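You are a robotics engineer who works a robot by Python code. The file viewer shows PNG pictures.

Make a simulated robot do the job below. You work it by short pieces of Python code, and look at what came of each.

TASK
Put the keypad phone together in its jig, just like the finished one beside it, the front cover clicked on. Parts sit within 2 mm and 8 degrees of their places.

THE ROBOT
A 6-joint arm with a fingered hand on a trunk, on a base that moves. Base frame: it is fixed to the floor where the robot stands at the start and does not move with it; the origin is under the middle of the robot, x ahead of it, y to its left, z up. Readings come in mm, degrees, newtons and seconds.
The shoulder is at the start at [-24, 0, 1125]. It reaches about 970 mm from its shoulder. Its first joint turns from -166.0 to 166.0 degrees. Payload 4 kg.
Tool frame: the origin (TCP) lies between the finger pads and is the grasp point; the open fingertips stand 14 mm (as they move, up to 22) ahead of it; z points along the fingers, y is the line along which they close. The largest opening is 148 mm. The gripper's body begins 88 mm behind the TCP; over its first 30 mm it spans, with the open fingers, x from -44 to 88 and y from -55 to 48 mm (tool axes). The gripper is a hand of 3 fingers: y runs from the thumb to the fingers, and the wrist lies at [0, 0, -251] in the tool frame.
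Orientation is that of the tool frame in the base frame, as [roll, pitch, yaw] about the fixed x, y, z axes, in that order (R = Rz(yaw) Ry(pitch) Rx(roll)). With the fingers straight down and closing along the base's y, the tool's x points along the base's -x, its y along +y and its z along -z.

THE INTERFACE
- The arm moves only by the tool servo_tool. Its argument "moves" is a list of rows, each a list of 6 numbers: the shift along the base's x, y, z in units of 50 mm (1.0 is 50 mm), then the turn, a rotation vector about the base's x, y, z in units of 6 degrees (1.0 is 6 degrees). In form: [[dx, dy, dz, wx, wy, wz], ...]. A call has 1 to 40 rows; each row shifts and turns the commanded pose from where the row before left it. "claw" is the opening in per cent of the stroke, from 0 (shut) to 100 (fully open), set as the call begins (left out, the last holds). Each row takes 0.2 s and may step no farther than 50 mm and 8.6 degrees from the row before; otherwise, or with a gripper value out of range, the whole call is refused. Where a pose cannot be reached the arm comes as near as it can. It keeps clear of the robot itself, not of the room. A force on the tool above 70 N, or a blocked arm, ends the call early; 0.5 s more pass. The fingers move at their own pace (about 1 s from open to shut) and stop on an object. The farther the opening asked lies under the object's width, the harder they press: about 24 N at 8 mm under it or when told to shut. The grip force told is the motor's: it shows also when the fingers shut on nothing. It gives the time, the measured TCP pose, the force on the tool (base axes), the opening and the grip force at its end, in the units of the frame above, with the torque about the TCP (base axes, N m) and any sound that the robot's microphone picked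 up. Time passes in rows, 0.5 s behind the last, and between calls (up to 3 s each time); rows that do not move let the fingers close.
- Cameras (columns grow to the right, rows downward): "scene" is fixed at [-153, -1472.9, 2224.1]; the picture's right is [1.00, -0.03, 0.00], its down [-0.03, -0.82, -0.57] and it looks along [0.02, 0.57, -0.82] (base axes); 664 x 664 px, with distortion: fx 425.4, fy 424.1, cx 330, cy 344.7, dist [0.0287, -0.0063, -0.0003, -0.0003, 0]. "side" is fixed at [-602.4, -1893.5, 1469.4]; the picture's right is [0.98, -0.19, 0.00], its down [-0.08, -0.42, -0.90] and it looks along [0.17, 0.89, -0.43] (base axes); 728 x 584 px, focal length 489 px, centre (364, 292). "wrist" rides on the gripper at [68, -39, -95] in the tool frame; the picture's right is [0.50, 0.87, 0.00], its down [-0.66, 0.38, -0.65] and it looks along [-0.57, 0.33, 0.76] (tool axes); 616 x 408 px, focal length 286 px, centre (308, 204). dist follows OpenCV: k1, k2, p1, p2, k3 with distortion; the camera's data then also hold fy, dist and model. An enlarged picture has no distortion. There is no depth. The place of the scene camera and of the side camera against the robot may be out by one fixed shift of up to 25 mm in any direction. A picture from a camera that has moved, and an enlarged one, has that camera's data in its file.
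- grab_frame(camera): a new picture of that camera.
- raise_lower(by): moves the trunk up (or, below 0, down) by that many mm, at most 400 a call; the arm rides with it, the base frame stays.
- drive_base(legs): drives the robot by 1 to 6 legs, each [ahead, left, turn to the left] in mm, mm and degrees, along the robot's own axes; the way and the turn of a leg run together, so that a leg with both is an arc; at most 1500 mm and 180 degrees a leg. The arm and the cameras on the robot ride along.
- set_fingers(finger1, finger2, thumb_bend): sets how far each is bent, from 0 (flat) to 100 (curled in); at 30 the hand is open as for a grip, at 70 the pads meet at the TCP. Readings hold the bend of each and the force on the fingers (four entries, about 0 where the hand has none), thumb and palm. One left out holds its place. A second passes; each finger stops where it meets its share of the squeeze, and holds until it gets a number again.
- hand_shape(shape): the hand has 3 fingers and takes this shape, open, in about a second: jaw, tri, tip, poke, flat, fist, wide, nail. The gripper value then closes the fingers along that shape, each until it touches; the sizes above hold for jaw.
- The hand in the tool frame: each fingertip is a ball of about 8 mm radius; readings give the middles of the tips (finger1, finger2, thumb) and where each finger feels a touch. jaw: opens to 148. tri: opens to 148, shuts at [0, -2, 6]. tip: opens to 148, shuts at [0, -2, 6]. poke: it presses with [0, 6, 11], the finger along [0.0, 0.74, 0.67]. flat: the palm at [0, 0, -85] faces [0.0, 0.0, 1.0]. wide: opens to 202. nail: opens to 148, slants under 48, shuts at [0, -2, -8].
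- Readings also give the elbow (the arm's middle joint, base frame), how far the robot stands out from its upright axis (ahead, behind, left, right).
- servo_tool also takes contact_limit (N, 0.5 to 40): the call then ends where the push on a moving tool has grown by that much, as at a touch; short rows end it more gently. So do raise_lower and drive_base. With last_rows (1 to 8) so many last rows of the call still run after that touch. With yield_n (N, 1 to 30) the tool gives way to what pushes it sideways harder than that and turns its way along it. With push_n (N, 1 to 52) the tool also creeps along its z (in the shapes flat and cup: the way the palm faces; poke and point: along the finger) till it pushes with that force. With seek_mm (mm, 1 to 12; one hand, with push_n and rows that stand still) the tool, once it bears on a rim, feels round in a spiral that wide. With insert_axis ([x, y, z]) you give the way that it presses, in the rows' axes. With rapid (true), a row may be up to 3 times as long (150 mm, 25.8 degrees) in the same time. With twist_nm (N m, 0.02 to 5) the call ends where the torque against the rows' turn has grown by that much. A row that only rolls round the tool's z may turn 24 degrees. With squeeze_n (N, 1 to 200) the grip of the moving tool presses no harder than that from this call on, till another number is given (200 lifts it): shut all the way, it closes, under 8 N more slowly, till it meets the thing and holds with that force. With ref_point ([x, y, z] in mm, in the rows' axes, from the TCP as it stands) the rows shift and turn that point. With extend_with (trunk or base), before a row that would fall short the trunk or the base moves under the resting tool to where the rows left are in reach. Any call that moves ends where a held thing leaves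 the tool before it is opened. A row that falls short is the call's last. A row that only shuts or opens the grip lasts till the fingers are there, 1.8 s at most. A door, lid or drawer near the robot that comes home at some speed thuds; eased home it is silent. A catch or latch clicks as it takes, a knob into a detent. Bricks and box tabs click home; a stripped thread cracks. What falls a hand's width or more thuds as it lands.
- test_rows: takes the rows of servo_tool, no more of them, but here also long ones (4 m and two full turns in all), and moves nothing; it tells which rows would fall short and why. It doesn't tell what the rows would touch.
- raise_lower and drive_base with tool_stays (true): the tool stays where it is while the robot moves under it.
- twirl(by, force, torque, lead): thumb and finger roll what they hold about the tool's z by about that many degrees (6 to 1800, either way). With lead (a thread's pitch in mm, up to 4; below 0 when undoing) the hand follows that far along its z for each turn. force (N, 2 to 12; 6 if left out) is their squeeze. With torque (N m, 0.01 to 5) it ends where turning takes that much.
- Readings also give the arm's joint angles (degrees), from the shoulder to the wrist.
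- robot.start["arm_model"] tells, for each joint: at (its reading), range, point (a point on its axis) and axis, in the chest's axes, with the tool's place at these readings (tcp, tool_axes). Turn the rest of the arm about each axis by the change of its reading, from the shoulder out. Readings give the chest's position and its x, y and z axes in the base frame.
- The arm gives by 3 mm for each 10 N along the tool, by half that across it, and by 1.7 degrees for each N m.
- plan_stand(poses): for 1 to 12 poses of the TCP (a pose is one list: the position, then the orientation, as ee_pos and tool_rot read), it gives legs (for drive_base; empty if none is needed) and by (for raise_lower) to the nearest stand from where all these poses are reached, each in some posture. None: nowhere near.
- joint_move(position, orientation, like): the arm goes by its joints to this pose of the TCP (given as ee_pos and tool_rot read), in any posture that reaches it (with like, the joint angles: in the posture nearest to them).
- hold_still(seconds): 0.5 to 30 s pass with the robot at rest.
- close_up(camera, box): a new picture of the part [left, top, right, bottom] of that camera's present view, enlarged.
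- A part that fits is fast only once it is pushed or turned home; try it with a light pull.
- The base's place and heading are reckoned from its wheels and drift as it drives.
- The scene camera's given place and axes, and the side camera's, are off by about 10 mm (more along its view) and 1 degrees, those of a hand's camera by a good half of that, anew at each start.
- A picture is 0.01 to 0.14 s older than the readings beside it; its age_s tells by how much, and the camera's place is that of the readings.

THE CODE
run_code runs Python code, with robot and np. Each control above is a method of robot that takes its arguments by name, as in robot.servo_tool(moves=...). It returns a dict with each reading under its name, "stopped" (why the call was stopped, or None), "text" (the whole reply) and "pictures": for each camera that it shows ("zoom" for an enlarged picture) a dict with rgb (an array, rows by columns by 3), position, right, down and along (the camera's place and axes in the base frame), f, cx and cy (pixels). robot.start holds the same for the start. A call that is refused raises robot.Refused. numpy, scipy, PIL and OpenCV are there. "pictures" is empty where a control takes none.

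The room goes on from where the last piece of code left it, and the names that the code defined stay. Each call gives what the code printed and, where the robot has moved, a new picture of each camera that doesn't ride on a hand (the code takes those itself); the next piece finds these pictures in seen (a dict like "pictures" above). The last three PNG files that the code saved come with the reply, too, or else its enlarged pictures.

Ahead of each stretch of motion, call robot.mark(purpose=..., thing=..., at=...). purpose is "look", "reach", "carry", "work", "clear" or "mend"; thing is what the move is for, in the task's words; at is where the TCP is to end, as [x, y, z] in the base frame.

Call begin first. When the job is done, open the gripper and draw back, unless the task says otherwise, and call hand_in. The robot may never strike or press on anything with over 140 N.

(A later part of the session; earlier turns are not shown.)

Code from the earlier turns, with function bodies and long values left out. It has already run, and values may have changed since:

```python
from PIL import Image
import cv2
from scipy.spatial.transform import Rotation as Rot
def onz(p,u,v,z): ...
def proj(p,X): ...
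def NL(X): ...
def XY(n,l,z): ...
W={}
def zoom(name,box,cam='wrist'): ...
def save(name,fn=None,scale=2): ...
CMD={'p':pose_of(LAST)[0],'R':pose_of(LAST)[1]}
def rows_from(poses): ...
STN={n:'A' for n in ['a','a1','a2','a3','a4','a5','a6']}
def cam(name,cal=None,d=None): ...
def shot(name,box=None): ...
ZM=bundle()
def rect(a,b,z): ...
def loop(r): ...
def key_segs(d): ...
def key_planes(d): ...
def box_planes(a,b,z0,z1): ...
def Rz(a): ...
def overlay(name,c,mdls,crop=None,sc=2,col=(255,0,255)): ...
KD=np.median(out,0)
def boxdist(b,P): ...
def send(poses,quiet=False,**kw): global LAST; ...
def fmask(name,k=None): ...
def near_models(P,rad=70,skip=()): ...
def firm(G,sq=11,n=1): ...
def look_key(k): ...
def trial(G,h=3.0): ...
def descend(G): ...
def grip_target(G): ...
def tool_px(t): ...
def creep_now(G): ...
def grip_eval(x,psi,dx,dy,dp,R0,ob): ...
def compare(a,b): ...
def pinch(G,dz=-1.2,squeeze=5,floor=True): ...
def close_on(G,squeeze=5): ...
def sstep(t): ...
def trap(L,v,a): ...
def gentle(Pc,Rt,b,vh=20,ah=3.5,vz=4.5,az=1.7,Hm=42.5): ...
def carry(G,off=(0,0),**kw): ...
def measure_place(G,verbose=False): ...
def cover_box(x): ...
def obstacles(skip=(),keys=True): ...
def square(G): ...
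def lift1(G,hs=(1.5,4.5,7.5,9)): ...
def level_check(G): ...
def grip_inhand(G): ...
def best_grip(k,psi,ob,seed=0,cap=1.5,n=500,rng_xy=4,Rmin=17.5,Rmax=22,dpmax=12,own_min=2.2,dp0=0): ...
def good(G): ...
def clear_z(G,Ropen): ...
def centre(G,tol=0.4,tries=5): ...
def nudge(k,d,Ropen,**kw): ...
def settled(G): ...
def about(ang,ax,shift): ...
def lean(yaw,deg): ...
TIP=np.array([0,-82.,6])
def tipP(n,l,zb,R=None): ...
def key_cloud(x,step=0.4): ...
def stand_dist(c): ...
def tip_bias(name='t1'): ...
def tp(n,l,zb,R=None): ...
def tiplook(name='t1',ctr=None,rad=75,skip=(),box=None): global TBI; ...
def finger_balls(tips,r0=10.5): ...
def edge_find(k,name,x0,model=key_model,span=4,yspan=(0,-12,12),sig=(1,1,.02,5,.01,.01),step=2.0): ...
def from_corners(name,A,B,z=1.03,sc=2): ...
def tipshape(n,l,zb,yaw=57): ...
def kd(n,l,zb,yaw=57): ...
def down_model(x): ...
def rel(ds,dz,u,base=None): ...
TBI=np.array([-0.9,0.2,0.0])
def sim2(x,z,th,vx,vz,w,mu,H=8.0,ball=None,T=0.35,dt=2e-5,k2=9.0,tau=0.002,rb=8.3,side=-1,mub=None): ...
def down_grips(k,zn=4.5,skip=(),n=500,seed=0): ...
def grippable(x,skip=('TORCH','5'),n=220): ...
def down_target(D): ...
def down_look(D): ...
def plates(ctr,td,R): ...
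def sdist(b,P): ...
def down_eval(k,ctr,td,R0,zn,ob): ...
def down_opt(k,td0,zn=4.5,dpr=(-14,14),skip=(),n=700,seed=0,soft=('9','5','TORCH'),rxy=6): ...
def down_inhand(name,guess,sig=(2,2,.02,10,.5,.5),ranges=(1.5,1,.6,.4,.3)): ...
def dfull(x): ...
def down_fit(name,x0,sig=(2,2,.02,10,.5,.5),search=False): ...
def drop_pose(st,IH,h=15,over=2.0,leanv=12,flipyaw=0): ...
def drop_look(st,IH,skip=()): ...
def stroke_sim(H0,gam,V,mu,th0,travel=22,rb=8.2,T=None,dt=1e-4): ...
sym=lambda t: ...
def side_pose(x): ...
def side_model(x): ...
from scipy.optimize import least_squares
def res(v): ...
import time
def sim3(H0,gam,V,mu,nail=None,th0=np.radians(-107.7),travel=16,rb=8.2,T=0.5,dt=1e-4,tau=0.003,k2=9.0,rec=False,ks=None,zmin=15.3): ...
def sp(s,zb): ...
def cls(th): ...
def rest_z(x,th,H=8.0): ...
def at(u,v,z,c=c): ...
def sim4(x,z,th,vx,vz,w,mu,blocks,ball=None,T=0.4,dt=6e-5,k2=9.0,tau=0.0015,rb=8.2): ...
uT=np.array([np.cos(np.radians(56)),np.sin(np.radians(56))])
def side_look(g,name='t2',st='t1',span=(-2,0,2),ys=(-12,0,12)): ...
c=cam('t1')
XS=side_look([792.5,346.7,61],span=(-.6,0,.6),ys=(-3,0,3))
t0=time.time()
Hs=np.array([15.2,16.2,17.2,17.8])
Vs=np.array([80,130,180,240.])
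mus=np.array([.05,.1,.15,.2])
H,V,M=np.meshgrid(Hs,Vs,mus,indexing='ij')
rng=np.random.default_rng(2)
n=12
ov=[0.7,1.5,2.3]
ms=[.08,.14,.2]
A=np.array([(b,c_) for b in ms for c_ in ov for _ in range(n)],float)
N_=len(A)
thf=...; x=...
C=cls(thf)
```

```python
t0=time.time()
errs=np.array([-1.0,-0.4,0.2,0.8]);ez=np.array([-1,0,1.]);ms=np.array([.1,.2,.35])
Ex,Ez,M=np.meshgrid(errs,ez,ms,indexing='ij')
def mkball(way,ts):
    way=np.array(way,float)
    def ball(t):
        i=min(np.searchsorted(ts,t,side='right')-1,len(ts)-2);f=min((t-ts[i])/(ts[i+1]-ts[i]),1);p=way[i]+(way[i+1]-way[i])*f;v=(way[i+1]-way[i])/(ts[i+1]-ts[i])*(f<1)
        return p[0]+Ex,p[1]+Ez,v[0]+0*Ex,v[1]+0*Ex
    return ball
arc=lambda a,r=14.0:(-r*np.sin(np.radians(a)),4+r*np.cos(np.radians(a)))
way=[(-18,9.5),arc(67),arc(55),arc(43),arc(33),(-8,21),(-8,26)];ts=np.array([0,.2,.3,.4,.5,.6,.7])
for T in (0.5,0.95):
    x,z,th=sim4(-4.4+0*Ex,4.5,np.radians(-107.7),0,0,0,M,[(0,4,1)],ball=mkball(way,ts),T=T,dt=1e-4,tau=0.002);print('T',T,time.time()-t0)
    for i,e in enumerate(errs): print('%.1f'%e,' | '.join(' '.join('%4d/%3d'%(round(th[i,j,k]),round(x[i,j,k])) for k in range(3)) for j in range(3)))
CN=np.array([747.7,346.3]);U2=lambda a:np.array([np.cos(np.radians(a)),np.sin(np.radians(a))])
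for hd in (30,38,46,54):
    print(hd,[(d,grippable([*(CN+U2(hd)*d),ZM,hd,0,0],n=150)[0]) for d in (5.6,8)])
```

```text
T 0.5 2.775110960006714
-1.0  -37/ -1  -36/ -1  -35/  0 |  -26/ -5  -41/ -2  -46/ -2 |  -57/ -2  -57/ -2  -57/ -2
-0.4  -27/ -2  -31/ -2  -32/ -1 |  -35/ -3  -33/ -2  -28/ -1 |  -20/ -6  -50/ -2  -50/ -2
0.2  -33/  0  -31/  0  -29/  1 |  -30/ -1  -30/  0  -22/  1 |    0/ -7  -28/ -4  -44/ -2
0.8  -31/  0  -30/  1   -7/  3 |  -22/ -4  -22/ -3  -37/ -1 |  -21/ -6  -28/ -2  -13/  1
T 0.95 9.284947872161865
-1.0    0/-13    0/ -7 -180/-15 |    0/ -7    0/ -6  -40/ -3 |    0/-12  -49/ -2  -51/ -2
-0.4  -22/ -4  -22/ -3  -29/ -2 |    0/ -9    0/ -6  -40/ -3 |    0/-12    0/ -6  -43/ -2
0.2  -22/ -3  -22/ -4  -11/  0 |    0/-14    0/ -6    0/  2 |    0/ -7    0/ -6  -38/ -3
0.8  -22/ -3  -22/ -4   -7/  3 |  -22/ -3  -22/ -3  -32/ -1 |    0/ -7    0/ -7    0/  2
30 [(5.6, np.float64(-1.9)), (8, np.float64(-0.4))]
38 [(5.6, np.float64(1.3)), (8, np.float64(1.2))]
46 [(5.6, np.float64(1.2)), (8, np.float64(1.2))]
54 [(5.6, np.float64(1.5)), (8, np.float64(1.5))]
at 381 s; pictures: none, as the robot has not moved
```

```python
def thumb(n,l,zb,td,ln=4.5): return tp(n,l,zb,lean(td+237,ln))
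def tpath(way,vmax=25,wmax=8.0,amax=9):
    """rows for the thumb tip along [(n,l,zb,td,lean)], starting at way[0]"""
    V=np.array(way,float)*[1,1,1,vmax/wmax,vmax/wmax];dd=np.diff(V,axis=0)
    S=np.r_[0,np.cumsum(np.maximum(np.linalg.norm(dd[:,:3],axis=1),np.linalg.norm(dd[:,3:],axis=1))+1e-9)]
    return [thumb(*(np.array([np.interp(s*S[-1],S,V[:,c]) for c in range(5)])/[1,1,1,vmax/wmax,vmax/wmax])) for s in trap(S[-1],vmax,amax)]
def tnow():
    t=NL(CMD['p']+TBI+CMD['R']@TIP)-[0,0,ZM+8];d=NL(XY(0,0,0)+CMD['R']@[0,-1.,0]);return [*t,np.degrees(np.arctan2(d[1],d[0]))%360,np.degrees(np.arcsin(-d[2]))]
w0=tnow();print(np.round(w0,1))
S0=XS[:2]+U2(63)*(7.7+10.5)
poses=tpath([w0,[*S0,25,200,7],[*S0,15,243,4.5],[*S0,7.2,243,4.5]],vmax=12,amax=4.5)
print(len(poses),NL(poses[-1][0])-[0,0,ZM]);print(robot.test_rows(moves=rows_from(poses))['text'][:300])
robot.mark(purpose='mend',thing='key TORCH: slide it to the base plate corner',at=poses[-1][0].tolist())
send(poses)
tiplook('t1',skip=('TORCH',),box=[40,20,340,219])
```

```text
[800.2 357.4  25.8  64.   12. ]
26 [838.27 435.65  26.93]
every row is in reach
fingertips at the last pose, as now bent (base frame): [[939.0, -11.0, 877.0], [1010.0, -134.0, 877.0], [868.0, -134.0, 867.0]]
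t 386.0 stop None NL [838.35 435.33  29.47] F [0.2, 0.3, -0.4] gap 147.2 gf 0.0 ff [0.0, 0.0, 0.0] tips [[70.8, 40.3, 6.1], [-70.4, 41.7, 6.4], [0.2, -81.7, 5.5]] touch None
loc t1 n 303 inl 0.46 d [-0.23  2.05 -0.12  0.05  0.04 -0.08] | true-cmd [-0.52 -0.36  1.4 ]
tip [801.33 362.55   7.92] bias [-0.41 -0.56  1.41]
at 386 s; pictures: scene, side, o1.png
```

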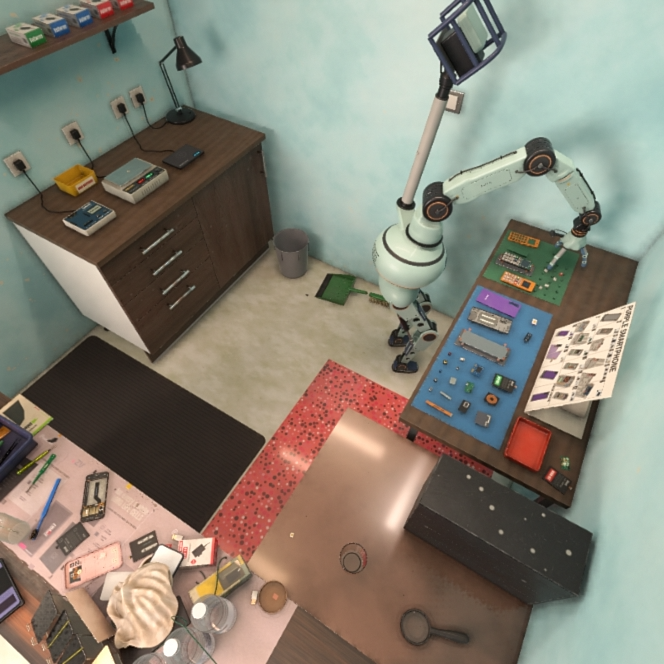

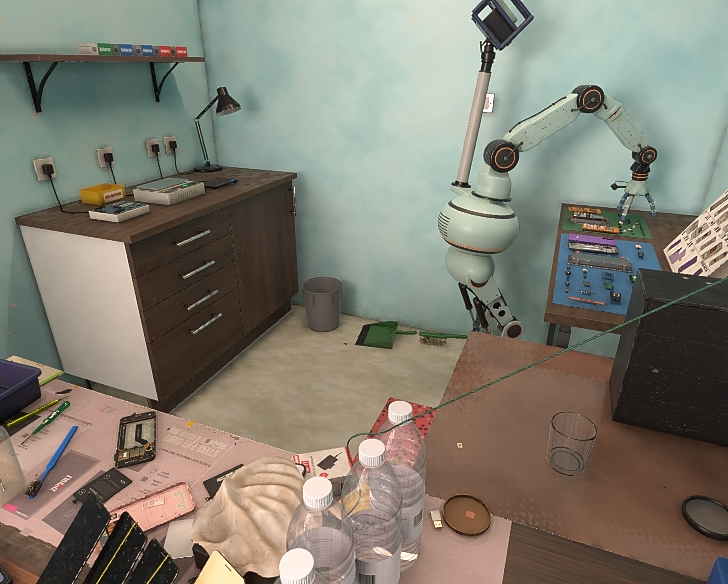

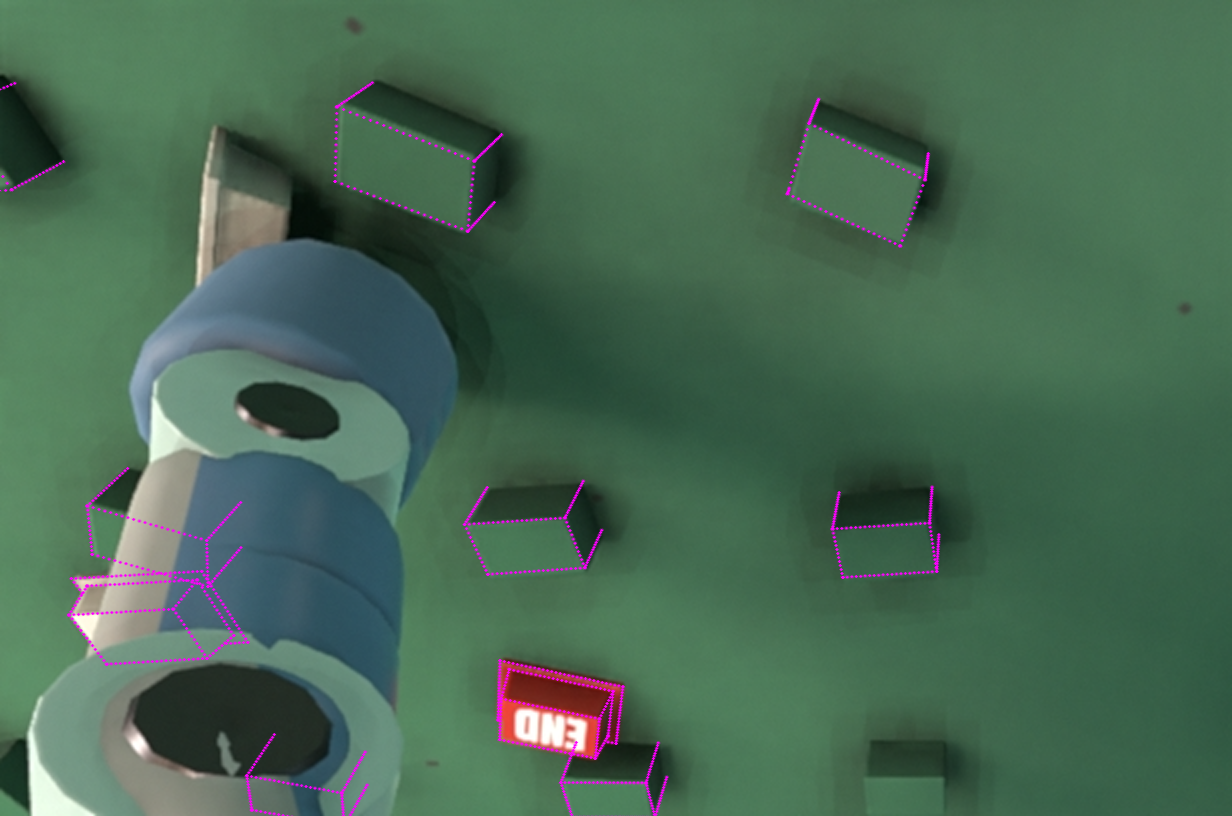

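```python
def curve(p,h,segs,ds=0.25):
    """segs: ('s',len) or ('t',deg,radius); returns rows of n,l,heading"""
    out=[(*p,h)];p=np.array(p,float)
    for sg in segs:
        L=sg[1] if sg[0]=='s' else abs(np.radians(sg[1]))*sg[2];n=max(1,int(L/ds));dh=0 if sg[0]=='s' else sg[1]/n
        for i in range(n): p=p+U2(h+dh/2)*L/n;h+=dh;out.append((*p,h))
    return np.array(out)
def com_of(x): return x[:2]+U2(x[2])*3.35
from scipy.optimize import fsolve
c0=com_of(XS);h0=XS[2]+180;tgt=CN+U2(47)*4.35
f=lambda v:curve(c0,h0,[('t',v[0]-h0,9),('s',v[1]),('t',227-v[0],11),('s',5)])[-1,:2]-tgt
v=least_squares(f,[153,15],diff_step=1e-2).x;print(v,f(v))
cv=curve(c0,h0,[('t',v[0]-h0,9),('s',v[1])]);dB=9.3
way=[tnow()]+[[*(q[:2]-U2(q[2])*dB),7.2,q[2],4.5] for q in cv[::4]]+[[*(cv[-1,:2]-U2(cv[-1,2])*dB),7.2,cv[-1,2],4.5]]
TBI=np.array([-0.4,-0.4,0.3]);way[0]=tnow();print(np.round(way[0],1),np.round(way[1],1),np.round(way[-1],1),cv[-1])
poses=tpath(way,vmax=4.5,wmax=7.5,amax=2.2);print(len(poses))
robot.mark(purpose='mend',thing='key TORCH: slide it to the base plate corner',at=poses[-1][0].tolist())
send(poses)
tiplook('t1',skip=('TORCH',),box=[40,20,340,219])
XS=side_look([*(cv[-1,:2]+U2(cv[-1,2])*3.35),cv[-1,2]-180],span=(-2,-.7,.7,2),ys=(-4,4))
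```

```text
[147.49  15.69] [-0. -0.]
[801.3 362.7   6.8 243.    4.5] [798.3 358.3   7.2 243.    4.5] [775.9 349.9   7.2 147.5   4.5] [768.03 354.91 147.49]
20
t 390.2 stop None NL [842.56 305.47  28.37] F [-0.1, 0.5, 0.4] gap 147.1 gf 0.0 ff [0.0, 0.1, 0.1] tips [[70.8, 40.3, 6.1], [-70.4, 41.7, 6.4], [0.2, -81.7, 5.5]] touch None
loc t1 n 309 inl 0.5 d [-0.19  1.21 -0.34  0.01 -0.17  0.  ] | true-cmd [-0.55  0.41  1.61]
tip [775.09 350.22   8.66] bias [-0.89  0.28  1.76]
side [764.03 353.63 -30.62  18.13   0.     1.  ] 0.12 8
at 390 s; pictures: scene, side, o1.png, o2.png
```

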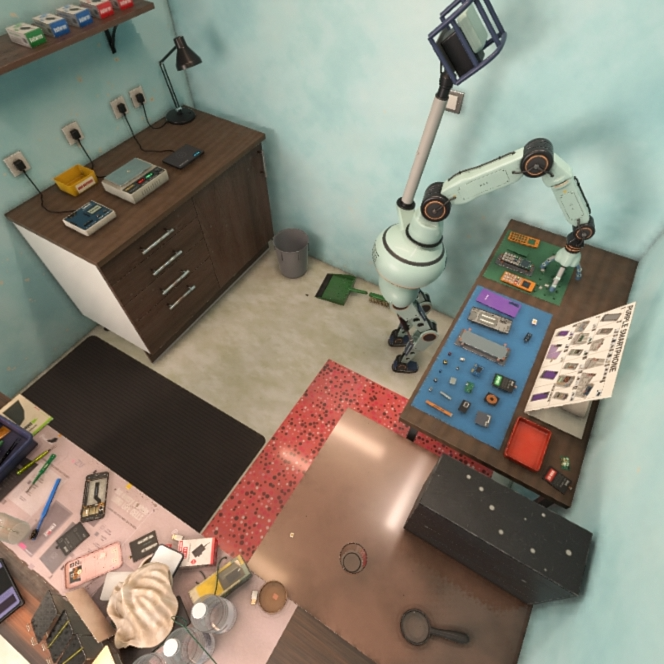

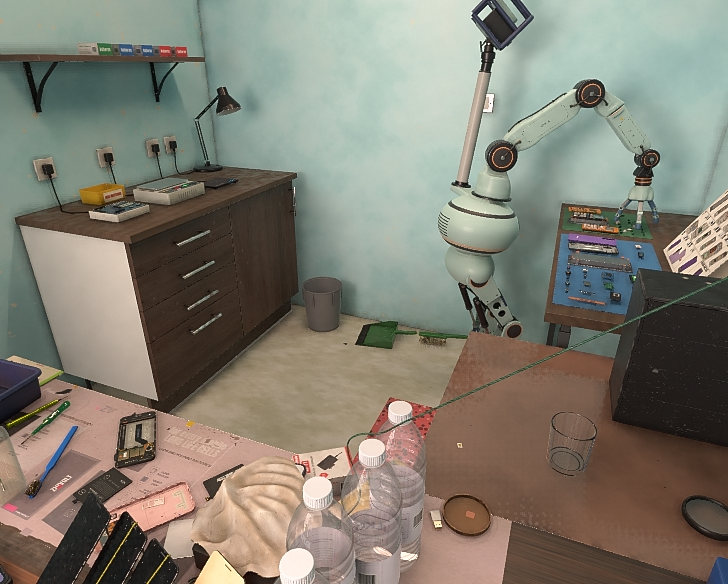

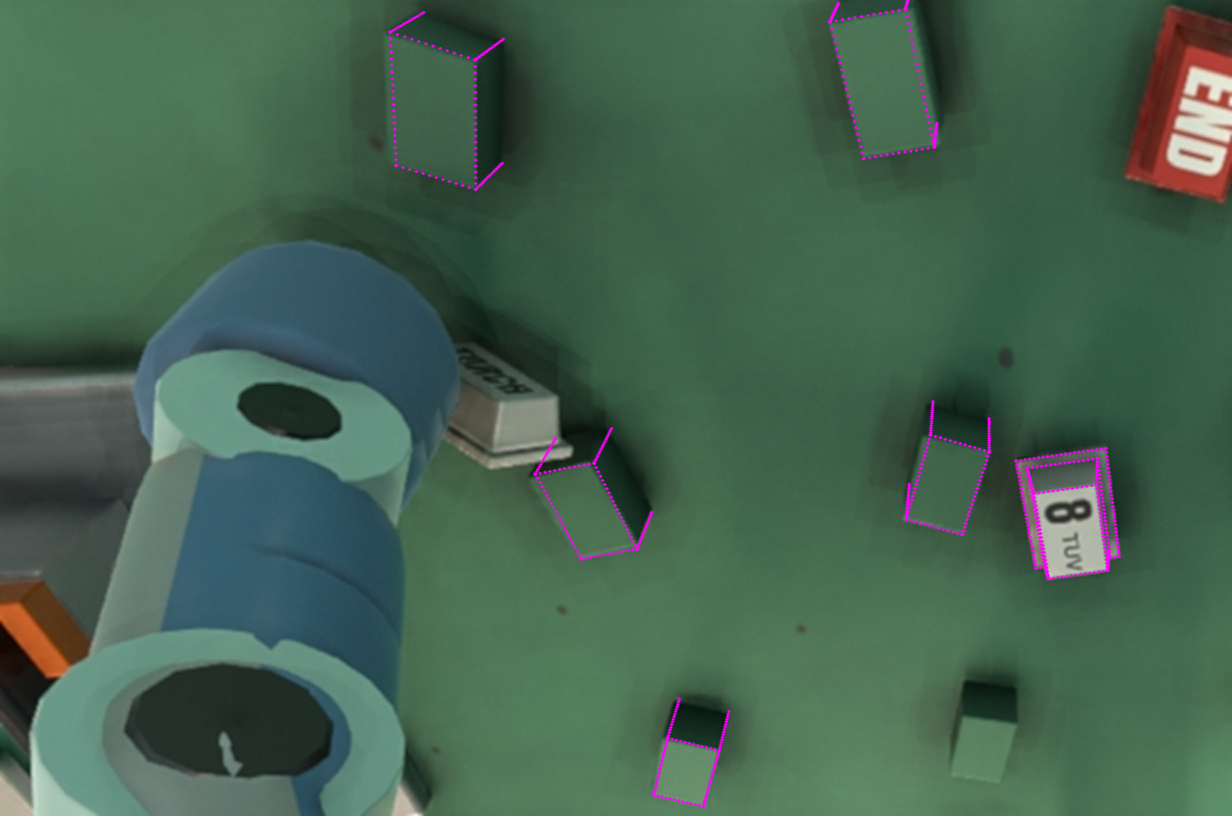

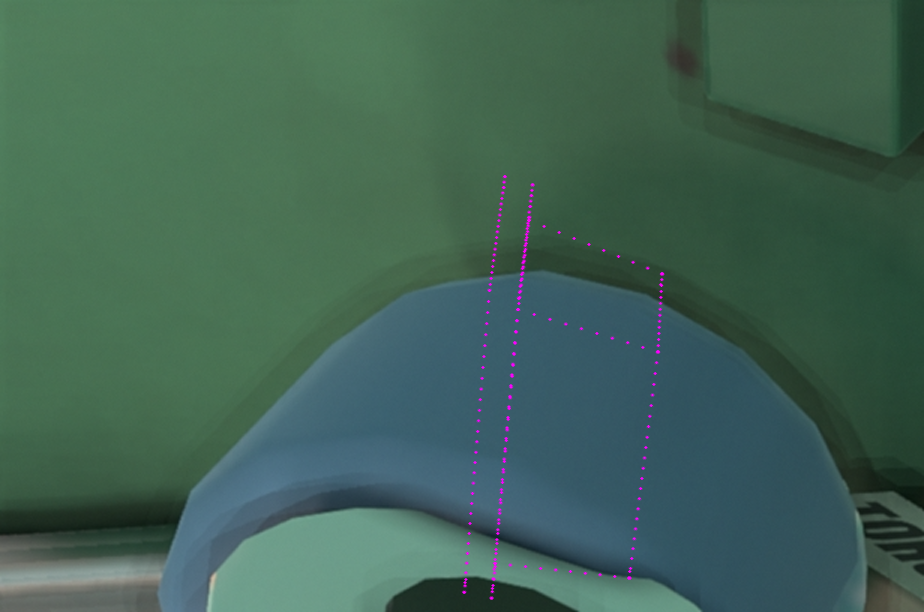

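```python
c=cam('t1');a=NL(onz(c,570/2,455/2,ZM+.3));b=NL(onz(c,490/2,466/2,ZM+10.2));d=NL(onz(c,556/2,395/2,ZM+0));e=NL(onz(c,473/2,343/2,ZM+0));print(a,b,d,e)
hd=np.degrees(np.arctan2(*(e-d)[[1,0]]))-90;print(hd)
XS=side_look([*((d+e)[:2]/2-U2(hd)*5.44),hd],span=(-.7,0,.7),ys=(-4,0,4))
```

```text
[783.72 331.64 851.63] [779.43 335.99 861.53] [784.55 338.7  851.33] [778.02 345.07 851.33]
45.683560830931555
side [778.22 337.56  46.11  15.42  -0.     1.  ] 0.65 109
at 390 s; pictures: o2.png
```

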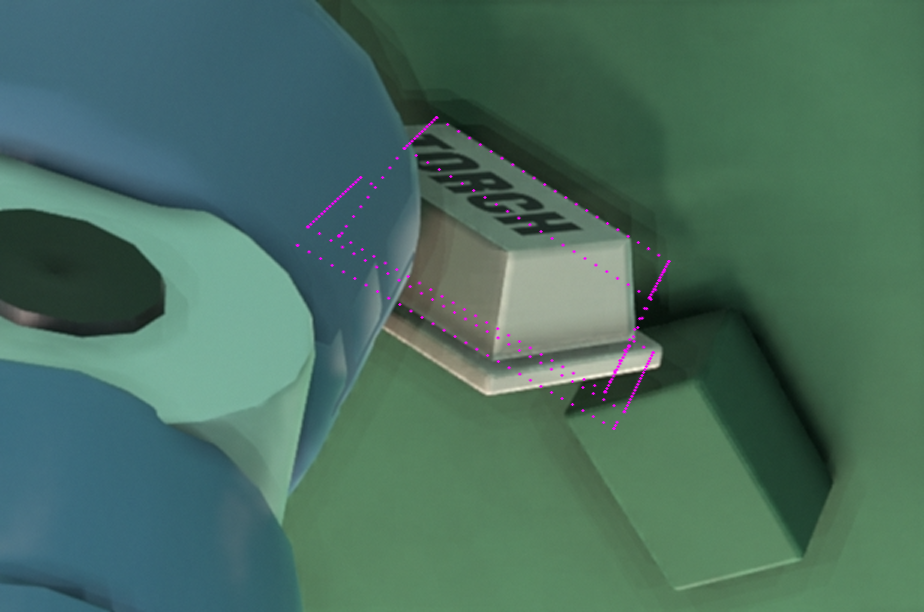

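```python
c=cam('t2');pts={(3.64,5.9,6.21):(447,125),(3.64,-5.9,6.21):(628,237),(-3.64,-5.9,6.21):(510,250),(4.15,-6.39,1.03):(633,330),(-4.15,-6.39,1.03):(495,358),(-5.29,-7.52,0):(488,394),(5.29,-7.52,0):(659,365),(5.29,-7.52,1.03):(660,345),(-5.29,-7.52,1.03):(488,372)}
Xl=np.array(list(pts));U=np.array(list(pts.values()))/1.5
VK=np.array([(a*hx,b*hy,z) for hx,hy,z in ((5.29,7.52,0),(5.29,7.52,1.03),(3.64,5.9,6.21)) for a in (1,-1) for b in (1,-1)])
O0,R0=side_pose(XS)
def P6(v): return O0+v[:3],Rot.from_rotvec(v[3:],degrees=True).as_matrix()@R0
def res(v):
    O,R=P6(v);return np.r_[(proj(c,O+Xl@R.T)-U).ravel(),((O+VK@R.T)[:,2].min()-ZM)*10]
best=min((least_squares(res,np.r_[0,0,1,np.random.default_rng(i).normal(0,25,3)]) for i in range(12)),key=lambda s:s.cost);print(best.x,best.fun.round(1))
O,R=P6(best.x);print(np.c_[VK,np.array([NL(p)-[0,0,ZM] for p in O+VK@R.T])].round(1));print([NL(XY(0,0,0)+R[:,i]).round(2) for i in range(3)])
mk=lambda O,R:(O,R,np.array(list(key_segs(KD))+loop(rect(KD[0],KD[1],0))),[key_planes(KD),box_planes(KD[0],KD[1],0,KD[2])])
Image.fromarray(overlay('t2',c,[mk(O,R)]+near_models(XY(786,330,ZM),rad=20),sc=2)).save('o2.png')
```

```text
[  1.41   1.26   3.04 -26.31 -18.03  23.8 ] [-2.4 -1.6  2.1 -1.5 -1.1 -1.4 -2.3  4.9 -2.2  0.2 -0.5 -0.5  1.6 -0.4  3.3  0.2  1.6  0.6 -0.9]
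[[  5.3   7.5   0.  775.2 340.2   0.1]
 [  5.3  -7.5   0.  787.2 335.6   7.9]
 [ -5.3   7.5   0.  770.8 343.8   9. ]
 [ -5.3  -7.5   0.  782.8 339.2  16.8]
 [  5.3   7.5   1.  775.6 341.1  -0.1]
 [  5.3  -7.5   1.  787.7 336.5   7.7]
 [ -5.3   7.5   1.  771.3 344.7   8.8]
 [ -5.3  -7.5   1.  783.3 340.1  16.6]
 [  3.6   5.9   6.2 778.5 345.8   1.4]
 [  3.6  -5.9   6.2 787.9 342.1   7.5]
 [ -3.6   5.9   6.2 775.5 348.2   7.5]
 [ -3.6  -5.9   6.2 784.9 344.6  13.6]]
[array([ 0.42, -0.34, -0.84]), array([-0.8 ,  0.31, -0.52]), array([ 0.44,  0.89, -0.15])]
at 390 s; pictures: o2.png
```

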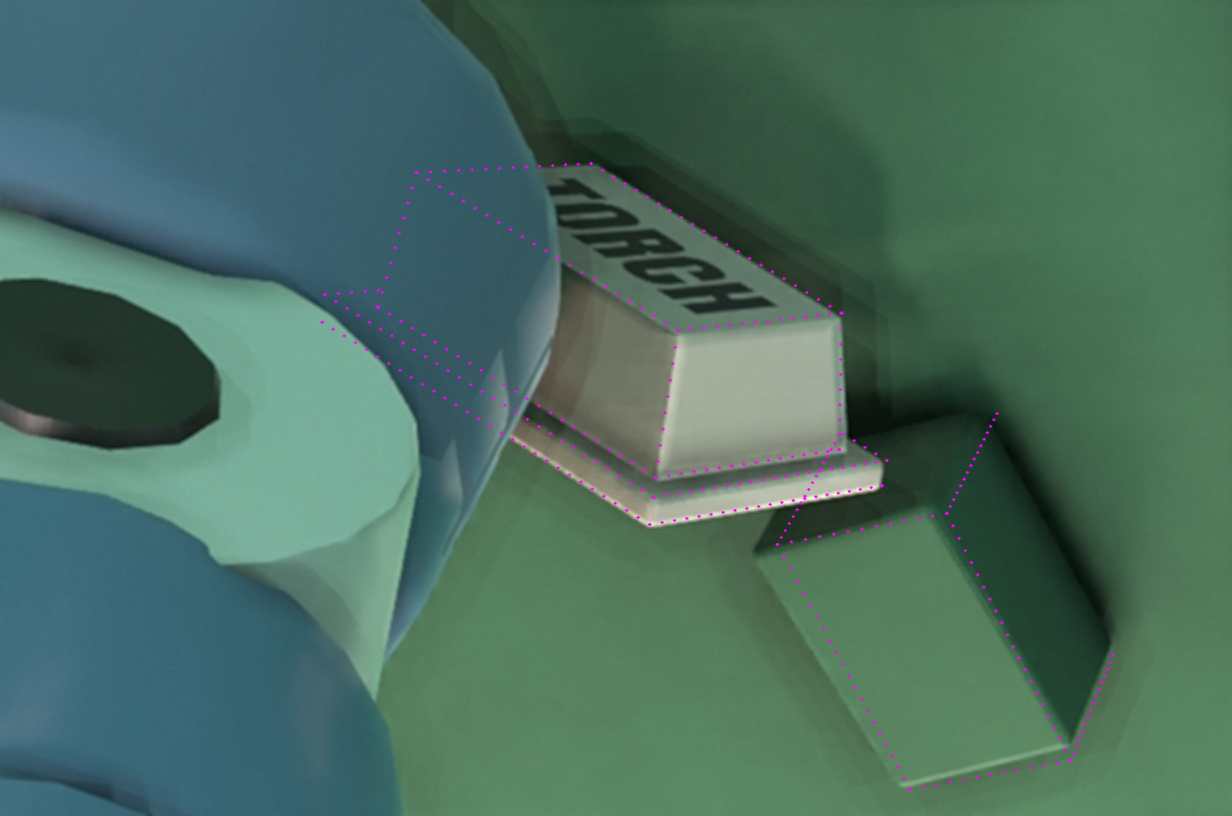

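```python
old=W['t2']['rgb'].copy();p=W['t2'];print({k:v for k,v in p.items() if k not in ('rgb','r')})
c=cam('t1');uv=proj(dict(c,f=286.2,cx=308,cy=204),XY(780,340,ZM+6))[0]
shot('t3',[uv[0]-52,uv[1]-34.5,uv[0]+52,uv[1]+34.5]);STN['t3']='t1';save('t3','o1')
zoom('s1',[606,203,636,227],'side');save('s1','o2',1.5)
zoom('s2',[535,250,575,290],'scene');save('s2','o3',1.5)
```

```text
{'position': array([ 917.1, -133.4,  972.7]), 'right': array([ 0.82, -0.57,  0.07]), 'down': array([-0.46, -0.57,  0.68]), 'along': array([-0.35, -0.58, -0.73]), 'f': 1692.2, 'cx': 1202.6, 'cy': 676.5, 'age_s': 0.03, 'pose': (array([ 872.4, -204.9,  880.1]), array([[ 0.91,  0.42,  0.03],
       [ 0.42, -0.9 , -0.07],
       [ 0.  ,  0.08, -1.  ]])), 'cam': 'wrist', 'tips': array([[ 70.8,  40.3,   6.1],
       [-70.4,  41.7,   6.4],
       [  0.2, -81.7,   5.5]]), 'cmd': (array([ 875.37, -202.68,  878.65]), array([[ 0.91,  0.41,  0.03],
       [ 0.41, -0.91, -0.07],
       [ 0.  ,  0.08, -1.  ]])), '_s': [array([[68.62, 68.47, 67.92, ..., 67.41, 67.04, 66.76],
       [68.37, 68.22, 67.74, ..., 67.68, 67.47, 67.21],
       [67.82, 67.67, 67.36, ..., 68.13, 68.04, 67.84],
       ...,
       [66.2 , 66.36, 66.43, ..., 88.96, 89.04, 89.11],
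       [66.35, 66.32, 66.34, ..., 88.25, 88.71, 88.96],
       [66.42, 66.28, 66.23, ..., 87.89, 88.68, 89.06]], shape=(408, 616), dtype=float32), array([[108.98, 108.92, 108.67, ..., 107.58, 106.76, 106.35],
       [108.92, 108.81, 108.5 , ..., 107.96, 107.33, 106.98],
       [108.69, 108.52, 108.18, ..., 108.4 , 107.95, 107.71],
       ...,
       [111.18, 111.28, 111.23, ..., 134.99, 135.07, 135.15],
       [111.29, 111.12, 110.82, ..., 134.25, 134.61, 134.76],
       [111.35, 111.02, 110.57, ..., 133.89, 134.56, 134.85]], shape=(408, 616), dtype=float32), array([[124.17, 124.12, 123.76, ...,  80.58,  80.1 ,  79.79],
       [124.04, 123.93, 123.55, ...,  80.87,  80.57,  80.31],
       [123.6 , 123.43, 123.14, ...,  81.13,  81.07,  80.92],
       ...,
       [126.56, 126.64, 126.78, ...,  98.34,  98.68,  98.86],
       [126.37, 126.35, 126.45, ...,  98.09,  98.82,  99.14],
       [126.26, 126.19, 126.26, ...,  98.04,  99.06,  99.49]], shape=(408, 616), dtype=float32)]}
at 390 s; pictures: o1.png, o2.png, o3.png
```

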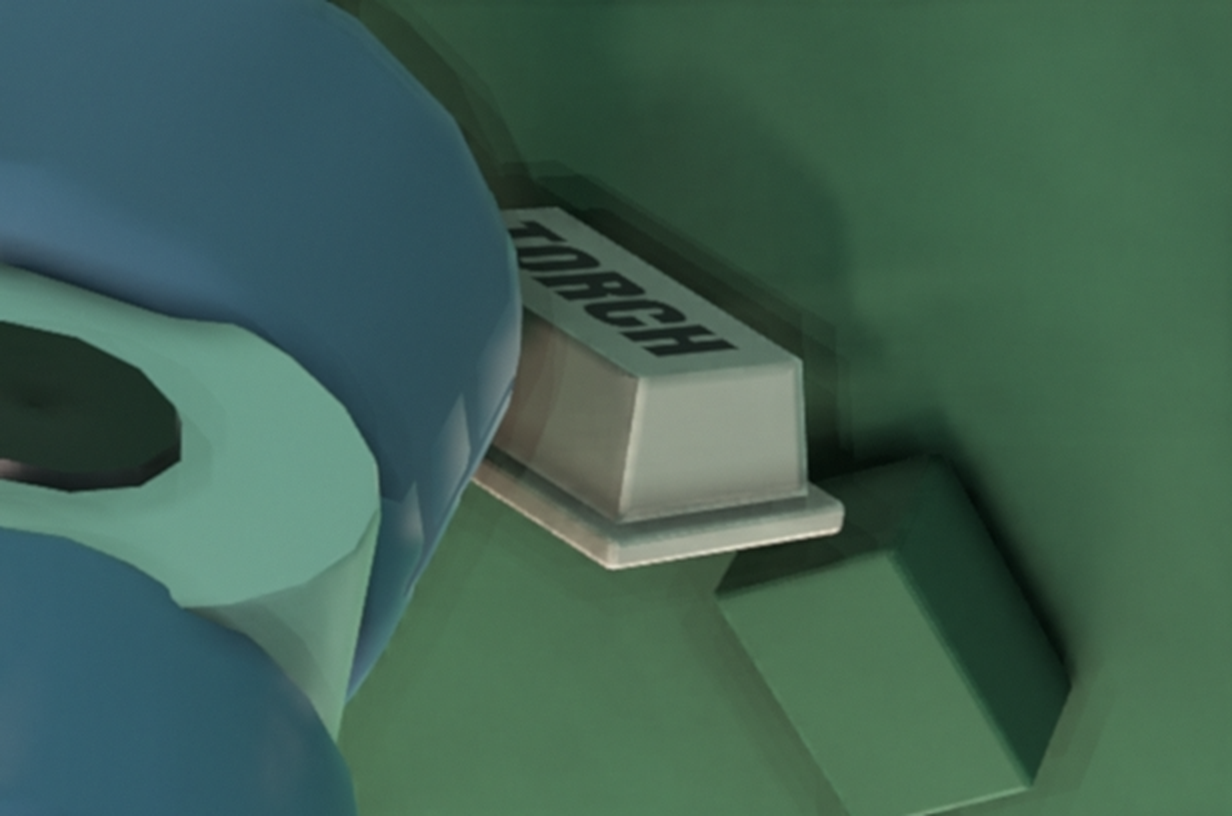

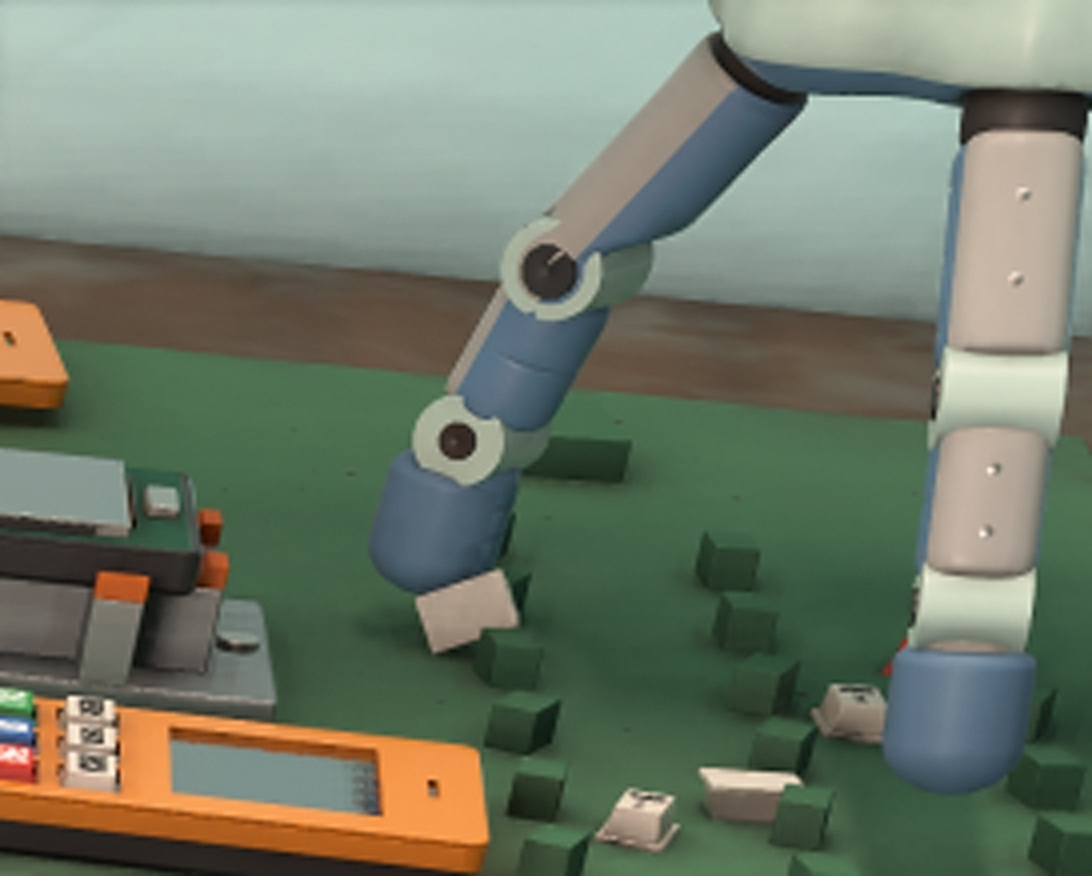

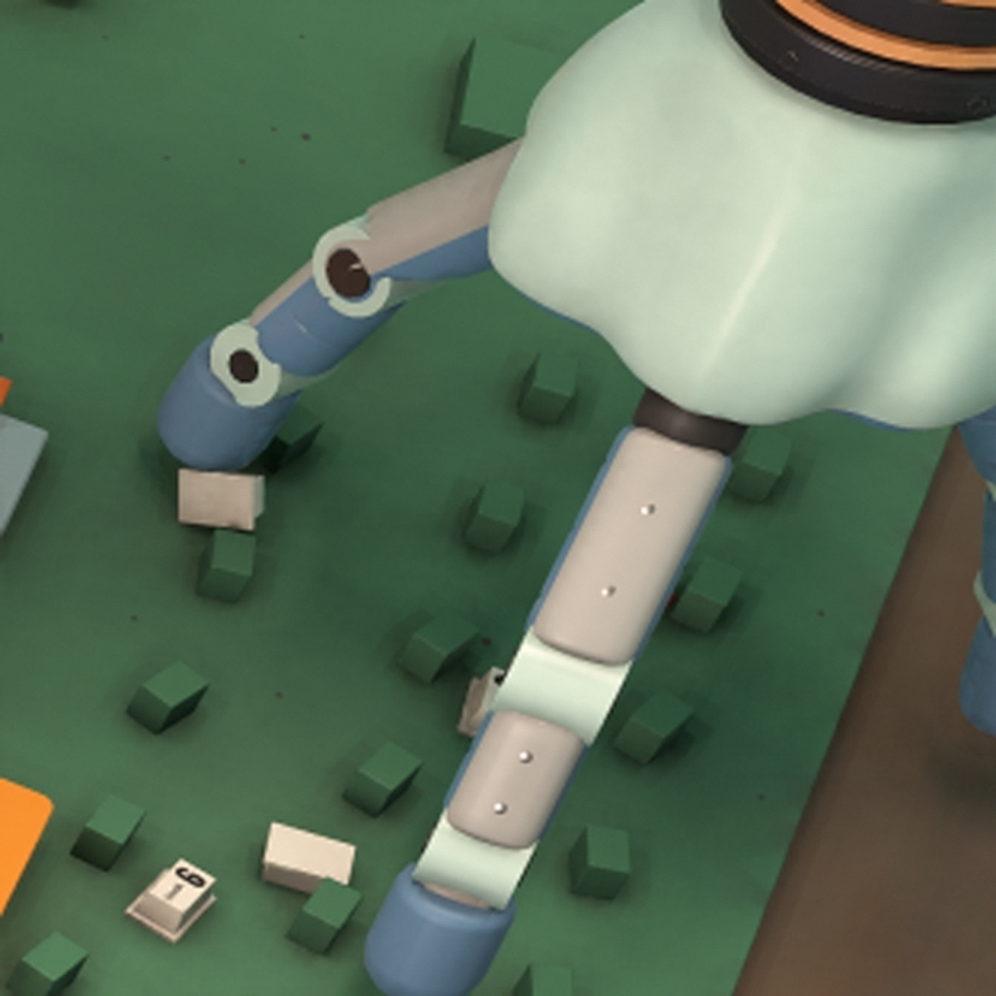

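```python
TBI=np.array([-0.7,0.1,1.0]);w0=tnow();print(np.round(w0,1))
robot.mark(purpose='mend',thing='key TORCH: let it settle',at=thumb(765,346,15,147.5)[0].tolist())
send([thumb(772,350.5,8.6,147.5),thumb(767.5,349,11.5,147.5),thumb(765,346,14.5,147.5)])
tiplook('t1',skip=('TORCH',),box=[40,20,340,219])
XS=side_look([781,338,66],span=(-2,0,2),ys=(-10,0,10))
```

```text
[775.4 350.2   7.9 147.5   4.5]
t 391.6 stop None NL [833.47 301.84  35.27] F [-0.5, 0.0, -1.1] gap 147.1 gf 0.0 ff [0.0, 0.1, 0.0] tips [[70.8, 40.3, 6.1], [-70.4, 41.7, 6.4], [0.2, -81.7, 5.5]] touch None
loc t1 n 150 inl 0.31 d [ 0.6   1.92  0.55  0.12 -0.03  0.02] | true-cmd [-0.77 -0.39  0.96]
tip [764.96 345.21  14.67] bias [-1.17 -0.54  1.17]
side [783.36 338.63  75.1   18.77  -0.     1.  ] 0.84 203
at 392 s; pictures: scene, side, o1.png, o2.png
```

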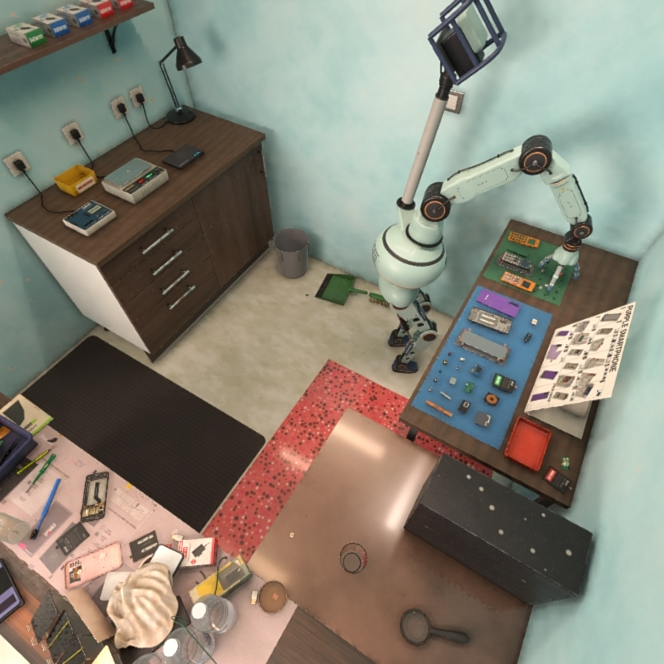

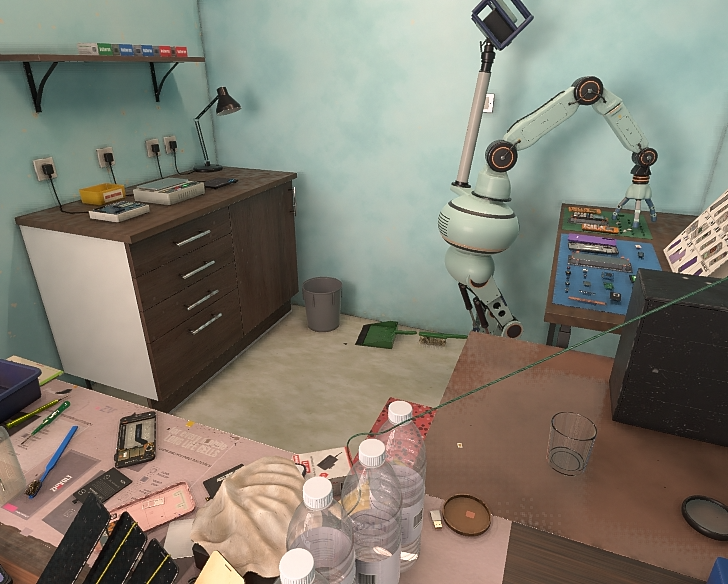

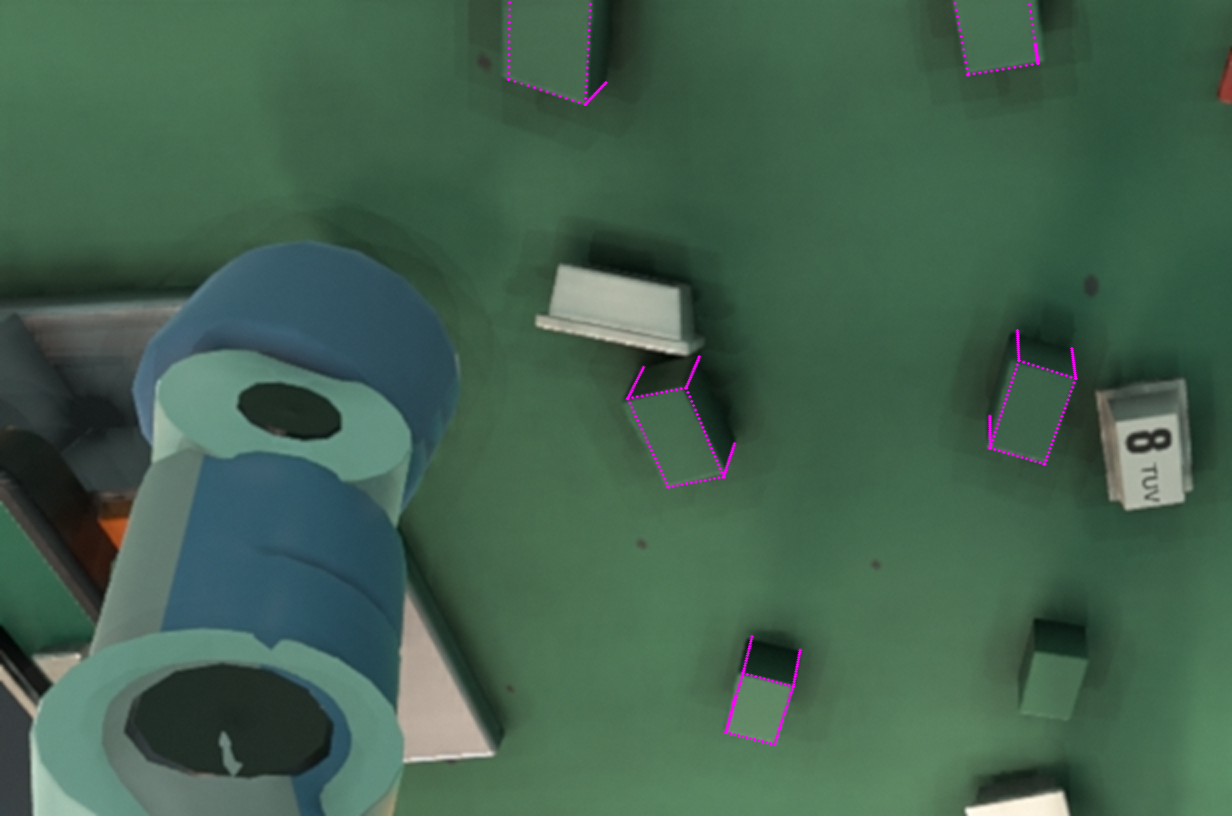

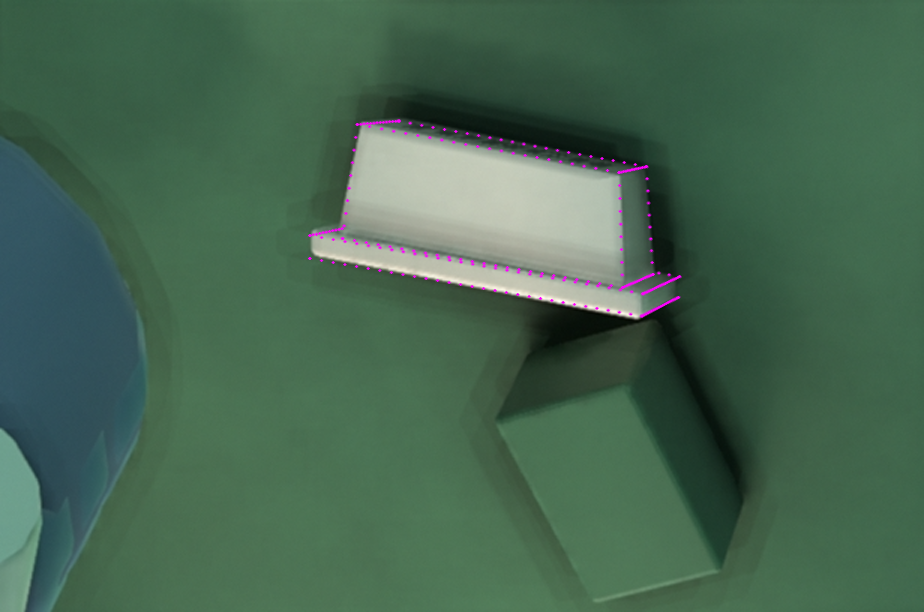

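```python
SIDEP=np.array([[-2.25,-7.5],[-1.0,-7.5],[4.35,-5.9],[4.35,5.9],[-1.0,7.5],[-2.25,7.5]])   # outline at ball height, x toward label, from the COM
SIDEF=np.array([[-4.35,-7.5],[4.35,-5.9],[4.35,5.9],[-4.35,7.5]])
def R2(a): return Rz(a)[:2,:2]
def near_poly(P,q):
    A=P;B=np.roll(P,-1,0);t=(((q-A)*(B-A)).sum(1)/((B-A)**2).sum(1)).clip(0,1);C=A+(B-A)*t[:,None];d=np.linalg.norm(C-q,axis=1);j=d.argmin();return C[j],d[j]
def push2d(x,way,poly=SIDEP,foot=SIDEF,c2=45,muf=1.0,rb=8.1,walls=(),ds=0.05):
    p=np.array(x[:2],float);a=float(x[2]);way=np.array(way,float);S=np.r_[0,np.cumsum(np.linalg.norm(np.diff(way,axis=0),axis=1))];prev=way[0];tr=[]
    def app(r,f): 
        nonlocal p,a
        p=p+f;a+=np.degrees((r[0]*f[1]-r[1]*f[0])/c2)
    for s in np.arange(ds,S[-1],ds):
        b=np.array([np.interp(s,S,way[:,i]) for i in (0,1)]);v=b-prev;prev=b
        C,d=near_poly(p+poly@R2(a).T,b)
        if d<rb:
            n=(C-b)/d;t=np.array([-n[1],n[0]]);r=C-p;w=np.array([-r[1],r[0]]);M=np.eye(2)+np.outer(w,w)/c2
            f=np.linalg.solve(M,n*(rb-d)+t*(v@t))
            if abs(f@t)>muf*(f@n): g=n+np.sign(f@t)*muf*t;f=g*(rb-d)/max(n@M@g,.2)
            app(r,f)
        for bx in walls:
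            c_,an,h=bx[:3];Rb=R2(np.degrees(an));K=p+foot@R2(a).T
            for q in K:
                l=Rb.T@(q-c_);e=h-np.abs(l)
                if e.min()>0: j=e.argmin();n=Rb[:,j]*np.sign(l[j]);r=q-p;app(r,n*e[j]/(1+(r[0]*n[1]-r[1]*n[0])**2/c2))
            for sg in ([1,1],[1,-1],[-1,-1],[-1,1]):
                q=c_+Rb@(h*sg)
                if cv2.pointPolygonTest(K.astype(np.float32),(float(q[0]),float(q[1])),False)>0:
                    C,d=near_poly(K,q)
                    if d>1e-6: n=(q-C)/d;r=C-p;app(r,n*d/(1+(r[0]*n[1]-r[1]*n[0])**2/c2))
        tr.append((*b,*p,a))
    return np.array(tr)
ob=obstacles();wl=[ob['st(0, 2)'],ob['st(0, 1)']];print(wl[0])
x0=[*com_of(XS),XS[2]]
for way in ([(769.5,332),(774,339),(777,345),(780,350)],[(770.5,331),(774.5,338),(777,344),(781,350)],[(770,332),(774.5,339),(778,344.5),(783,348.5)],[(770,332),(774.5,339),(778,346),(783,352)]):
    print(way,'stand gap',min(boxdist(wl[0],np.c_[np.linspace(a,b,9),np.full(9,8)]).min() for a,b in zip(way,way[1:])).round(1))
    for c2,mf,e in ((45,1,(0,0)),(25,1,(0,0)),(45,.3,(0,0)),(45,1,(-.8,.3)),(45,1,(.8,-.3))): print('   ',c2,mf,e,push2d(x0,np.array(way)+e,c2=c2,muf=mf,walls=wl,ds=.1)[-1,2:].round(1))
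```

```text
(array([786.58, 328.49]), np.float64(0.114116579565266), array([3.3, 5.5]), 0, 8)
[(769.5, 332), (774, 339), (777, 345), (780, 350)] stand gap 10.2
    45 1 (0, 0) [790.4 350.3   9.4]
    25 1 (0, 0) [790.3 348.7  -5.3]
    45 0.3 (0, 0) [790.9 348.2  11.1]
    45 1 (-0.8, 0.3) [789.7 349.6   8.9]
    45 1 (0.8, -0.3) [791.1 350.9  11. ]
[(770.5, 331), (774.5, 338), (777, 344), (781, 350)] stand gap 9.3
    45 1 (0, 0) [791.2 351.5  11.2]
    25 1 (0, 0) [791.3 350.6  -1.9]
    45 0.3 (0, 0) [791.6 349.7  11.9]
    45 1 (-0.8, 0.3) [790.5 350.9   8.6]
    45 1 (0.8, -0.3) [791.8 352.2  14.8]
[(770, 332), (774.5, 339), (778, 344.5), (783, 348.5)] stand gap 9.8
    45 1 (0, 0) [793.3 349.3  10.4]
    25 1 (0, 0) [793.3 348.8  -2.9]
    45 0.3 (0, 0) [793.3 349.4  11.4]
    45 1 (-0.8, 0.3) [792.6 348.7   8.1]
    45 1 (0.8, -0.3) [794.  349.9  13.7]
[(770, 332), (774.5, 339), (778, 346), (783, 352)] stand gap 9.8
    45 1 (0, 0) [793.3 352.5   3. ]
    25 1 (0, 0) [793.3 351.1 -10.3]
    45 0.3 (0, 0) [793.4 349.8   2.6]
    45 1 (-0.8, 0.3) [792.5 351.8   0.2]
    45 1 (0.8, -0.3) [794.  353.2   6.9]
at 392 s; pictures: none, as the robot has not moved
```

```python
TBI=np.array([-0.7,-0.2,1.2]);td=147.5
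robot.mark(purpose='mend',thing='key TORCH: turn its foot toward the jig',at=thumb(783,348.5,2,td)[0].tolist())
pts=[(765.5,338,12),(767,332,6),(768.5,330.5,2.4),(770.5,332.8,2),(773,336.6,2),(775.5,340.6,2),(778,344.5,2),(781,347,2),(783.3,348.7,2),(783.6,348.9,2),(781.5,349,3),(781,349,9),(783,349,14)]
send([thumb(*q,td) for q in pts])
tiplook('t1',skip=('TORCH',),box=[40,20,340,219])
XS=side_look([790,349,8],span=(-2,0,2),ys=(-12,0,12))
```

```text
t 394.5 stop None NL [851.48 304.59  33.37] F [-1.2, 0.2, -0.4] gap 147.1 gf 0.1 ff [0.0, 0.1, 0.0] tips [[70.8, 40.3, 6.1], [-70.4, 41.7, 6.4], [0.2, -81.7, 5.5]] touch None
loc t1 n 432 inl 0.46 d [ 0.19  0.79 -0.62  0.11 -0.14  0.  ] | true-cmd [-0.26 -0.05  1.07]
tip [783.1  349.09  13.95] bias [-0.57 -0.17  1.15]
side [787.94 348.38  41.91  19.81  -0.     1.  ] 0.22 51
at 395 s; pictures: scene, side, o1.png, o2.png
```

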